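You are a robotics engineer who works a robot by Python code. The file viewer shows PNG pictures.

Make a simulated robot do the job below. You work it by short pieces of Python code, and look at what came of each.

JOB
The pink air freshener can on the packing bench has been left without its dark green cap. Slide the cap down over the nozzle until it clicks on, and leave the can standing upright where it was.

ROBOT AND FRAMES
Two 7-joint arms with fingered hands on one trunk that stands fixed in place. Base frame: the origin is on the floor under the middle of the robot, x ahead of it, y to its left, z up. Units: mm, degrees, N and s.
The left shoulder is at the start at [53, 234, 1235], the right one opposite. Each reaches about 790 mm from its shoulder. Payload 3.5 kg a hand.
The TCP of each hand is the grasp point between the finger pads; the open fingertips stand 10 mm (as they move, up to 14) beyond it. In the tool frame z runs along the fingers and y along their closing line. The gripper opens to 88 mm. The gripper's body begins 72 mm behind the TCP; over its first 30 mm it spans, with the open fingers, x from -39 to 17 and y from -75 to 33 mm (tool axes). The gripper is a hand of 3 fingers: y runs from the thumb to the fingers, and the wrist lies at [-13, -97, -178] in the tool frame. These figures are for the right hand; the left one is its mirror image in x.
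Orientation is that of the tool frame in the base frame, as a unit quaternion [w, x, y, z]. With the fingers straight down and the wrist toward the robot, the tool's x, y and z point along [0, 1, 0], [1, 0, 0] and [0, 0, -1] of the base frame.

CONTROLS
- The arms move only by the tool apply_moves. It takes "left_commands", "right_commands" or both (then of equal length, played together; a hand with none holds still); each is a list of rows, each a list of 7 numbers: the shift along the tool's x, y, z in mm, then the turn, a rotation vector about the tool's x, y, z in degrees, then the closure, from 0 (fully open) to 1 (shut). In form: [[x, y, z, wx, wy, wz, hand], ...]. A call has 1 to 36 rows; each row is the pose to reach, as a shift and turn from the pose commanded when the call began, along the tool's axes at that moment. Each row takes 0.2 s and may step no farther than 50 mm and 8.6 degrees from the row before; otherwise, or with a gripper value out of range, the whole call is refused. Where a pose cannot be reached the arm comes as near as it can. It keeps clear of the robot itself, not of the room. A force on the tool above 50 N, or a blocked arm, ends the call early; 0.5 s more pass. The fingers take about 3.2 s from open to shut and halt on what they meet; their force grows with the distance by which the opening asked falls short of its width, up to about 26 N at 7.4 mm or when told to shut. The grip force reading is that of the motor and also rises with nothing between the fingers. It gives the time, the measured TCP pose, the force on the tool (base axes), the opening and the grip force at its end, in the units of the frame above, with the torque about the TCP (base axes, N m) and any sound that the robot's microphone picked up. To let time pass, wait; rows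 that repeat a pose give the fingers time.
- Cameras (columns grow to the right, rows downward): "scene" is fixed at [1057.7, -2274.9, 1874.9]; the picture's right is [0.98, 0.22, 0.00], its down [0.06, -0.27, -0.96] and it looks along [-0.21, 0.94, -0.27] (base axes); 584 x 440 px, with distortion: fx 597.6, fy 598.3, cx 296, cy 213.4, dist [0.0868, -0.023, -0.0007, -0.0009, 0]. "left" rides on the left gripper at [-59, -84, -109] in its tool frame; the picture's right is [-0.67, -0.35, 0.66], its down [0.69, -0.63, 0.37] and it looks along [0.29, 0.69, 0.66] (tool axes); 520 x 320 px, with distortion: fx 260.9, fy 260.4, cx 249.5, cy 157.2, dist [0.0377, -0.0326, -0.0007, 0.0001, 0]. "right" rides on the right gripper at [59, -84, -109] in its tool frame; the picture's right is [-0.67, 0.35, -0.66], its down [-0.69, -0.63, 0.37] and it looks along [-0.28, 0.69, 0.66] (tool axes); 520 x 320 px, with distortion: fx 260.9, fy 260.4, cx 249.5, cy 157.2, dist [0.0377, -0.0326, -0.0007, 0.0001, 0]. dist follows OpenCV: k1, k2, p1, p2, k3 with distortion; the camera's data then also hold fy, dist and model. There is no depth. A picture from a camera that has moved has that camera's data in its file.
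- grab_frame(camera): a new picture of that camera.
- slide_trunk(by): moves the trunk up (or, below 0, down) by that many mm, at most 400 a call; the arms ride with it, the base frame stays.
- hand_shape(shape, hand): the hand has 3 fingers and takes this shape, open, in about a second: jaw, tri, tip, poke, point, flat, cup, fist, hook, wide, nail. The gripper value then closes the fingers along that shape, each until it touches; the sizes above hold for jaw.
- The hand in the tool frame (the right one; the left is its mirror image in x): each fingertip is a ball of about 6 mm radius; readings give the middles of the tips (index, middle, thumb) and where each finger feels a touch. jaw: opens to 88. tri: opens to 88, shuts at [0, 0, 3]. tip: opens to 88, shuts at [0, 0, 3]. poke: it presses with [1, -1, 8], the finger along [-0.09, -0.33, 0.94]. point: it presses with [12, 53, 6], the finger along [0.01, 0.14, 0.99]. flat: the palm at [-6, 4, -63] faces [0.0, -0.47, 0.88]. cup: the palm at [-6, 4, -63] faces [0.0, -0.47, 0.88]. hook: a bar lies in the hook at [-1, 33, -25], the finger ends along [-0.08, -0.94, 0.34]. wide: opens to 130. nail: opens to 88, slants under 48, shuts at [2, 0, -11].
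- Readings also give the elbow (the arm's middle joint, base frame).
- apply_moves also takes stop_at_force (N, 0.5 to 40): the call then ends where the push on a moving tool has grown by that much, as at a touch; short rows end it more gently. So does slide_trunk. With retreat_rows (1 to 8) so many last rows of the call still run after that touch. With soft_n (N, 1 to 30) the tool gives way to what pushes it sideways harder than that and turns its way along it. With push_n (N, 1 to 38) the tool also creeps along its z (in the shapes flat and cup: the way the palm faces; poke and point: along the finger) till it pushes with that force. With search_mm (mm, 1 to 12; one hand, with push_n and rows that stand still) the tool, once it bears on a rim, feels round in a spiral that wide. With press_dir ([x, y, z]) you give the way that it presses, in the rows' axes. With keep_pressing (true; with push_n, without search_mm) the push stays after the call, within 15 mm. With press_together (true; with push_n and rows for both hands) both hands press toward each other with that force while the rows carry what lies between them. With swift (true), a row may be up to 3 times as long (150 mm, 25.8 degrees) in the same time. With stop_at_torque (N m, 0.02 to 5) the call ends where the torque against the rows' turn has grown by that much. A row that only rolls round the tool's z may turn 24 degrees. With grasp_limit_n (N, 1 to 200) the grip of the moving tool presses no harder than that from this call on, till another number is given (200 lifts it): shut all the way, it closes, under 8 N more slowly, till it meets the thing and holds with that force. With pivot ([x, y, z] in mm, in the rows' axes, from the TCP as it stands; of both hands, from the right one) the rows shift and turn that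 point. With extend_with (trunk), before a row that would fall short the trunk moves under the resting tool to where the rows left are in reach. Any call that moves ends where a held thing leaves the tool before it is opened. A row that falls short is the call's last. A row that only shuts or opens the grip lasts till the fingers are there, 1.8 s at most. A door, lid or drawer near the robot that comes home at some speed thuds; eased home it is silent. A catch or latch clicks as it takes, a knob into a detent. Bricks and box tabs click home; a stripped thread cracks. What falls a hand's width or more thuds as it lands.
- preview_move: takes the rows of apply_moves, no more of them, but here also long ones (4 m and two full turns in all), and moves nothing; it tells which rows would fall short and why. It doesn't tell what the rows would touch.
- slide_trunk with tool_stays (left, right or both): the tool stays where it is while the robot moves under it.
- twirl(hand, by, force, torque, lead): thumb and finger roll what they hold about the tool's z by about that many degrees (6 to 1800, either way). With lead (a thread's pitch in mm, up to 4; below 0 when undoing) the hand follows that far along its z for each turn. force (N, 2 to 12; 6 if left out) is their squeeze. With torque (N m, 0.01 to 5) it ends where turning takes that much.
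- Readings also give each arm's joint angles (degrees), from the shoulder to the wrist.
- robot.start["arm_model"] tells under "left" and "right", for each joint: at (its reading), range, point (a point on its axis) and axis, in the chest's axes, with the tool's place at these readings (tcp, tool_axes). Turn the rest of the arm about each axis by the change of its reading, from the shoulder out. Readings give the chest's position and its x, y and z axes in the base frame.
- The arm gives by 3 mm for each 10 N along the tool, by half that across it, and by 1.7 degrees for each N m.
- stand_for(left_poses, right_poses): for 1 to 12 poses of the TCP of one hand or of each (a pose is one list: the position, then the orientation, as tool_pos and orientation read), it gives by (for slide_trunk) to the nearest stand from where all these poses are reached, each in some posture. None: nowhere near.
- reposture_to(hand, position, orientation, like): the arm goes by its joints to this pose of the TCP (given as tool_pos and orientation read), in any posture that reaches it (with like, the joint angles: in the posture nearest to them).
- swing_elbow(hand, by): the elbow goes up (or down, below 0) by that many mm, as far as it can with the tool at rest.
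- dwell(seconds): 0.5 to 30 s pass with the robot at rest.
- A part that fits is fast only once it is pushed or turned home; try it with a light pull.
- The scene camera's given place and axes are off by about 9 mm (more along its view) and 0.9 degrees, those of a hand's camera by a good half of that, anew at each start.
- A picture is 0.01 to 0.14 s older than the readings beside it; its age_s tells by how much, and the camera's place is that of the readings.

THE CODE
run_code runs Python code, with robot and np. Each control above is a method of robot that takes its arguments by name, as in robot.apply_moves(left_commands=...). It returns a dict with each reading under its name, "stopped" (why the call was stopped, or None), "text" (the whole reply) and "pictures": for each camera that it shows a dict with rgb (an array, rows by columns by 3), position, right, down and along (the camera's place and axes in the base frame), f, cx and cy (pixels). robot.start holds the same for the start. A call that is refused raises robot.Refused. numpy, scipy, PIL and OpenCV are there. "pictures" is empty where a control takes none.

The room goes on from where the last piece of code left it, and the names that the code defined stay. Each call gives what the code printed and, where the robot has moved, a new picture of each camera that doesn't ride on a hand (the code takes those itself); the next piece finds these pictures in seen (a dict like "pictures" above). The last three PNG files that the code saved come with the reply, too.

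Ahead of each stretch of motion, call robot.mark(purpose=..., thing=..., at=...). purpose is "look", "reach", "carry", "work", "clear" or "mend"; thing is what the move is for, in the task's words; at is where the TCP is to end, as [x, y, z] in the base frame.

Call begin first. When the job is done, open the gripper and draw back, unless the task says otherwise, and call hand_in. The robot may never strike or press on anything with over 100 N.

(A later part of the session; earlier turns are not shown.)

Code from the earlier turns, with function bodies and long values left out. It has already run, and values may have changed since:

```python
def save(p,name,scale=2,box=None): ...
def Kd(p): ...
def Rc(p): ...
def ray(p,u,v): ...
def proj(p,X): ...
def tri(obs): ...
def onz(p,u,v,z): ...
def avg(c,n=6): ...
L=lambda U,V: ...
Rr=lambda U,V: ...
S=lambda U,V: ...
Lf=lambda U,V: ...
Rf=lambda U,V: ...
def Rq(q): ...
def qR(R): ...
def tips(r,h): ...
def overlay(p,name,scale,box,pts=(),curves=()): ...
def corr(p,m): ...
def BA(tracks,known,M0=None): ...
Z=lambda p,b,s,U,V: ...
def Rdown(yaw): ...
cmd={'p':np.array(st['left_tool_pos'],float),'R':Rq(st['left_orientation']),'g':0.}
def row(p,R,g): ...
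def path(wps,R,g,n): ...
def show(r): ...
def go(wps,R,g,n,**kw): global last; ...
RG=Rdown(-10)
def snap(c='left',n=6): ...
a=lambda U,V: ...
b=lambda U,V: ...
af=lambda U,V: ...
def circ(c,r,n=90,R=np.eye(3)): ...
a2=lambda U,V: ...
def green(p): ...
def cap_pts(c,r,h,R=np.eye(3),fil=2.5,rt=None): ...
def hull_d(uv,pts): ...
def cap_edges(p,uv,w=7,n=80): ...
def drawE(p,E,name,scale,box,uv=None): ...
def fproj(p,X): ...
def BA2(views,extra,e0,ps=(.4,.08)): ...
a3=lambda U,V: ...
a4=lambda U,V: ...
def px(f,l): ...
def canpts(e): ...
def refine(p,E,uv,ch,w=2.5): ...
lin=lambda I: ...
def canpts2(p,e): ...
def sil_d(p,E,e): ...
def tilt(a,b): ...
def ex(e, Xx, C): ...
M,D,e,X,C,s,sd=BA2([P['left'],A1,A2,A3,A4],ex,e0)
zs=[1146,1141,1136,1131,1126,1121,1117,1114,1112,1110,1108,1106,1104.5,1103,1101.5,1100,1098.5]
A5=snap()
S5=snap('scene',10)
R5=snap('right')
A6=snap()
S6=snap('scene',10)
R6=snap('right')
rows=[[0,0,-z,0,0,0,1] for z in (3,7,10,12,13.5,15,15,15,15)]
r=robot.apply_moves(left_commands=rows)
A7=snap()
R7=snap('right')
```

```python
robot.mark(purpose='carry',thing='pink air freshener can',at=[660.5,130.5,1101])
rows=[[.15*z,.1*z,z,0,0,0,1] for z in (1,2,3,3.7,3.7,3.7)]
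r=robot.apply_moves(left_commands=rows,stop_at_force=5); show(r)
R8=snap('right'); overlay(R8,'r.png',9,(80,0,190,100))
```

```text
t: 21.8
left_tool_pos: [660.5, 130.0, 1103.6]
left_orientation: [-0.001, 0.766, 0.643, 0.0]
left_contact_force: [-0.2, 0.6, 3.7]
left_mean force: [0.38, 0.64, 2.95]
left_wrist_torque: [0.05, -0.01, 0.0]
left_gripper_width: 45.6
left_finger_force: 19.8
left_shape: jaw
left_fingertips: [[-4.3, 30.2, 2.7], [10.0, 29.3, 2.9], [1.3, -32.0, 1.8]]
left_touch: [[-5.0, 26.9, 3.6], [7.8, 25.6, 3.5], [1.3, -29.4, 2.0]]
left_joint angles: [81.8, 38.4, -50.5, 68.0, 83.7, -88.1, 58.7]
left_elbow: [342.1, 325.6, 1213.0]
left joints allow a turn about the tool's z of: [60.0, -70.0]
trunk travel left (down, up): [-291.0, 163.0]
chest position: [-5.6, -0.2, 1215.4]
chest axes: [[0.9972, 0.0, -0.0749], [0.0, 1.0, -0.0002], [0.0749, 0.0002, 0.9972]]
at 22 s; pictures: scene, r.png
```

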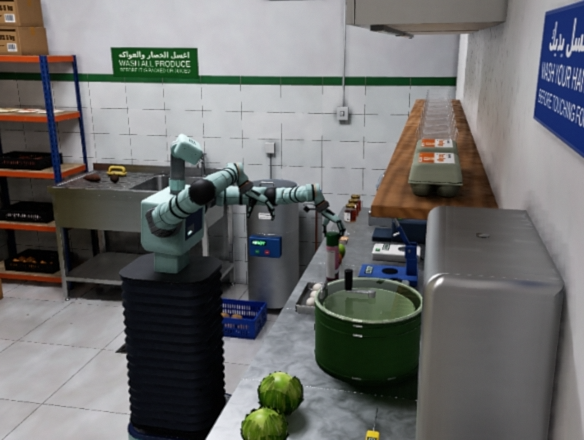

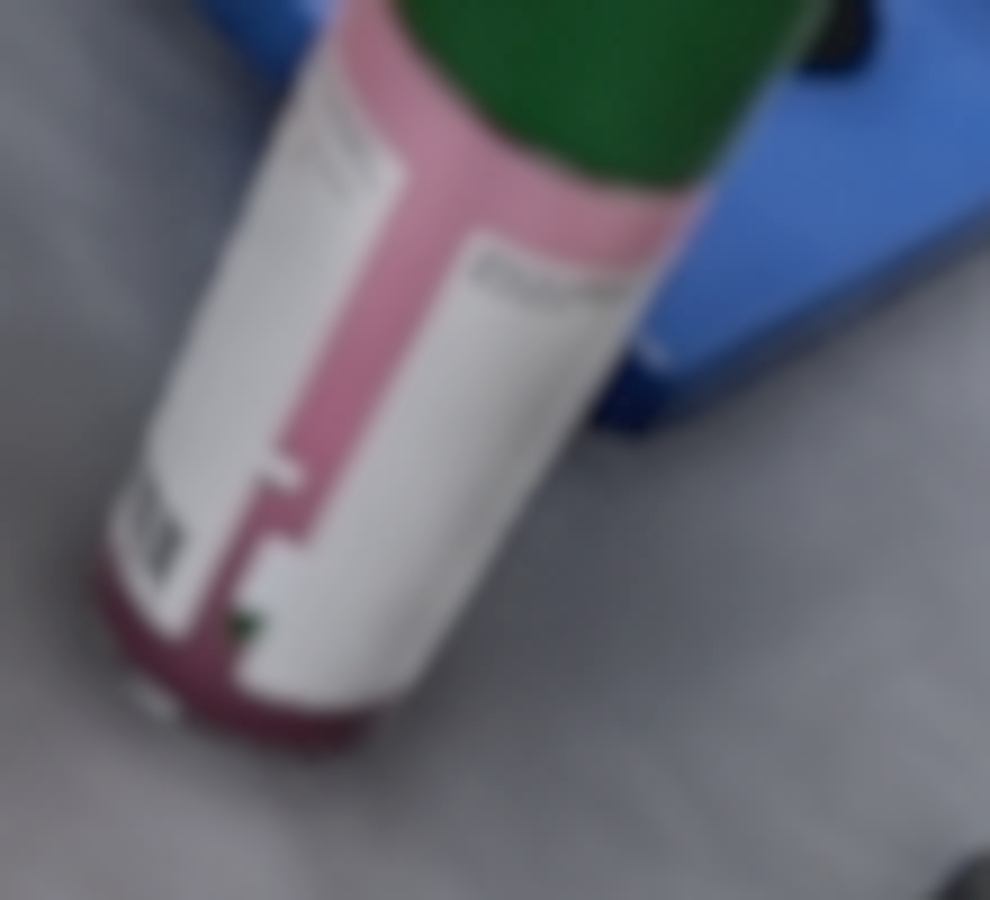

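```python
robot.mark(purpose='clear',thing='pink air freshener can',at=[570,185,1220])
cmd.update(p=np.array(r['left_tool_pos'])-[0,0,2],R=RG,g=0.)
rows=[[0,0,0,0,0,0,0]]+path([(660,130.5,1150),(630,150,1200),(570,185,1220)],RG,0.,9)
r=robot.apply_moves(left_commands=rows); show(r)
A9=snap(); S9=snap('scene',10); R9=snap('right')
overlay(corr(A9,M['left']),'a.png',2.5,(0,0,520,320),[],[circ([e[6],e[7],e[2]],e[8],40)])
save(S9,'s.png',12,(300,205,365,290)); overlay(R9,'r.png',9,(80,0,190,100))
```

```text
t: 25.7
left_tool_pos: [570.3, 185.2, 1219.3]
left_orientation: [-0.001, 0.766, 0.643, 0.001]
left_contact_force: [-0.1, 0.1, -0.1]
left_wrist_torque: [-0.01, 0.03, 0.01]
left_gripper_width: 82.8
left_finger_force: 0.1
left_shape: jaw
left_fingertips: [[-4.7, 48.9, 2.3], [9.7, 50.7, 2.9], [-0.3, -49.9, 1.0]]
left_joint angles: [86.6, 57.4, -45.7, 90.9, 104.9, -106.5, 72.6]
left_elbow: [300.2, 401.0, 1270.4]
left joints allow a turn about the tool's z of: [100.0, -100.0]
trunk travel left (down, up): [-291.0, 163.0]
chest position: [-4.9, -0.1, 1215.2]
chest axes: [[0.9972, -0.0001, -0.0749], [0.0001, 1.0, -0.0007], [0.0749, 0.0007, 0.9972]]
at 26 s; pictures: scene, a.png, s.png, r.png
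```

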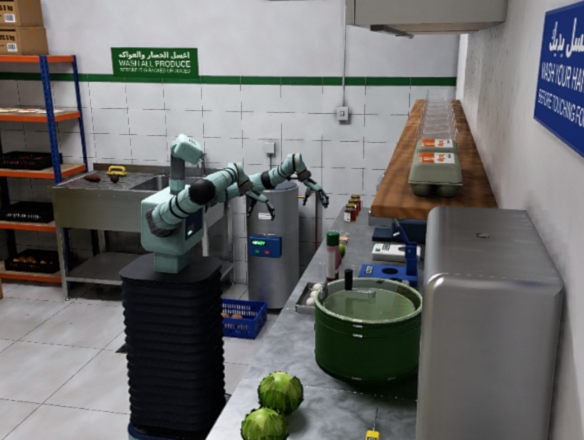

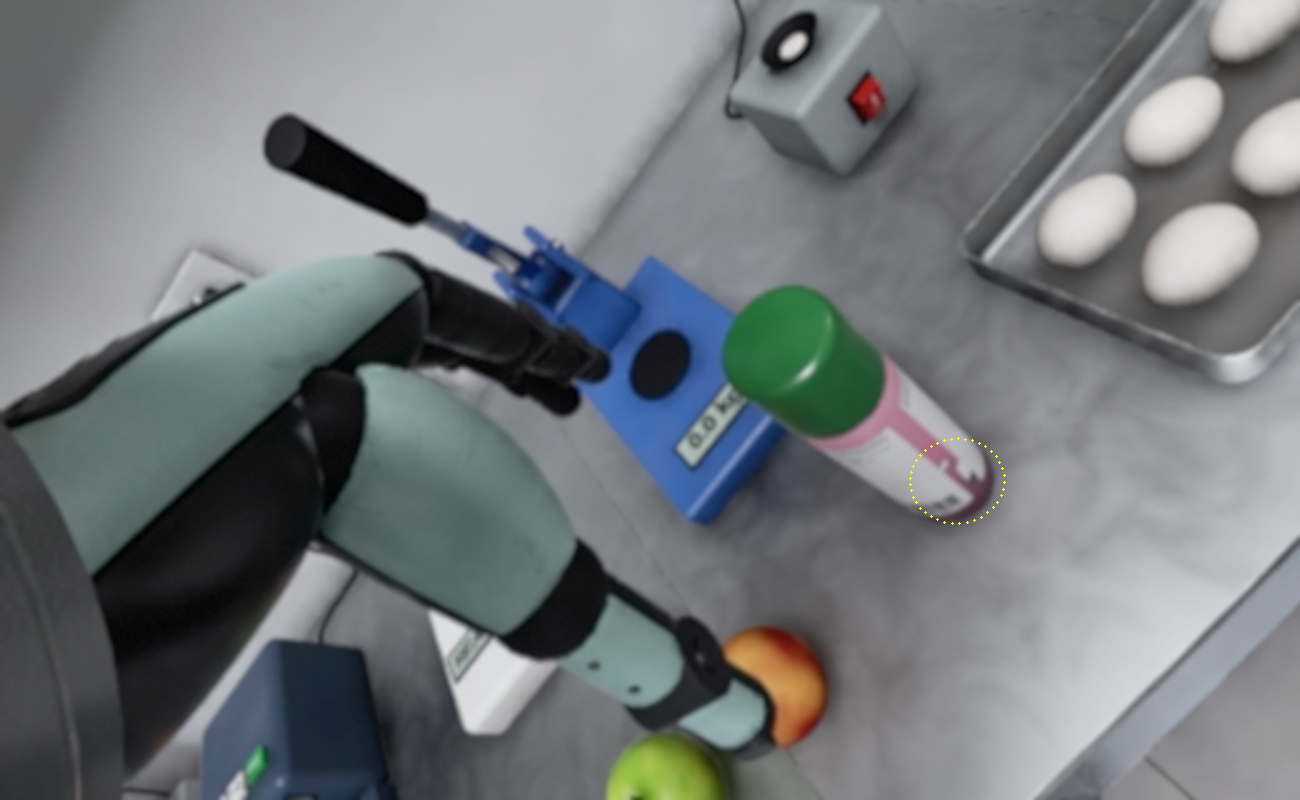

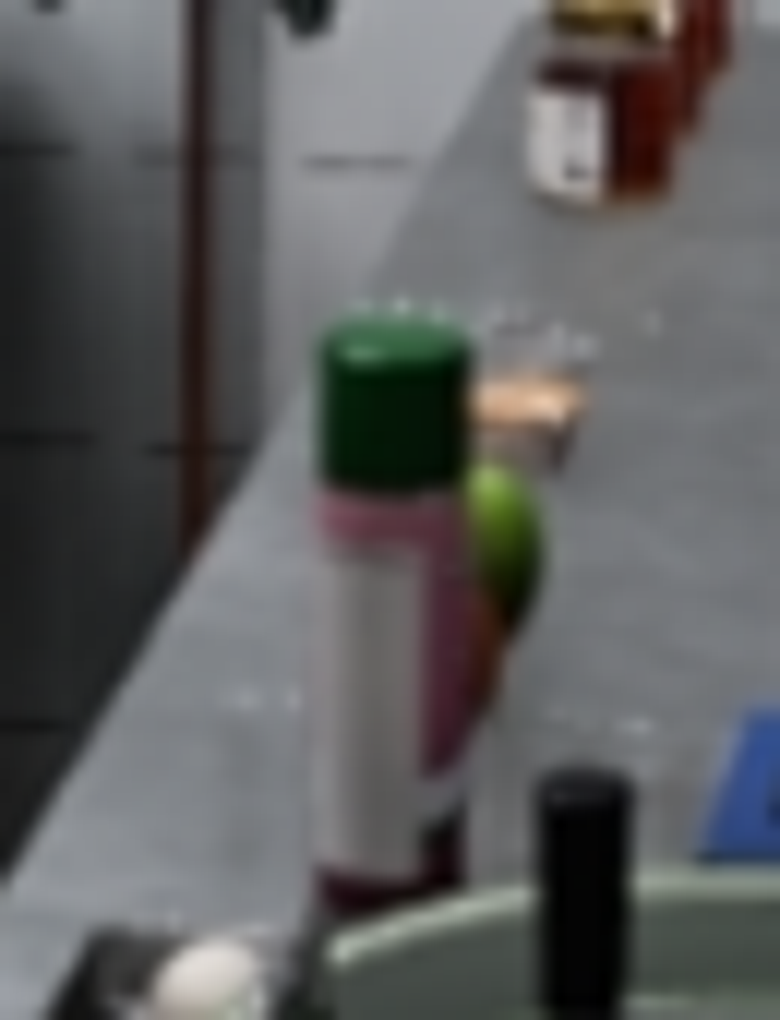

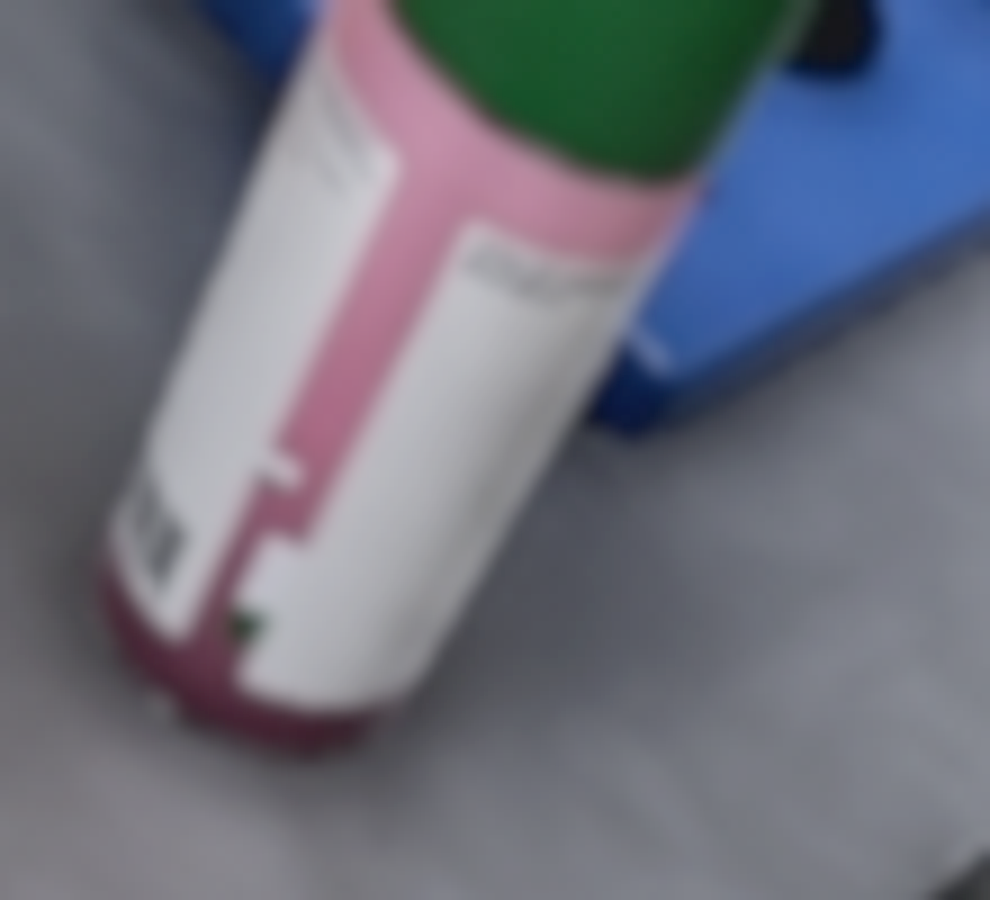

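Request:
hand_in()

```text
Handed in.
```

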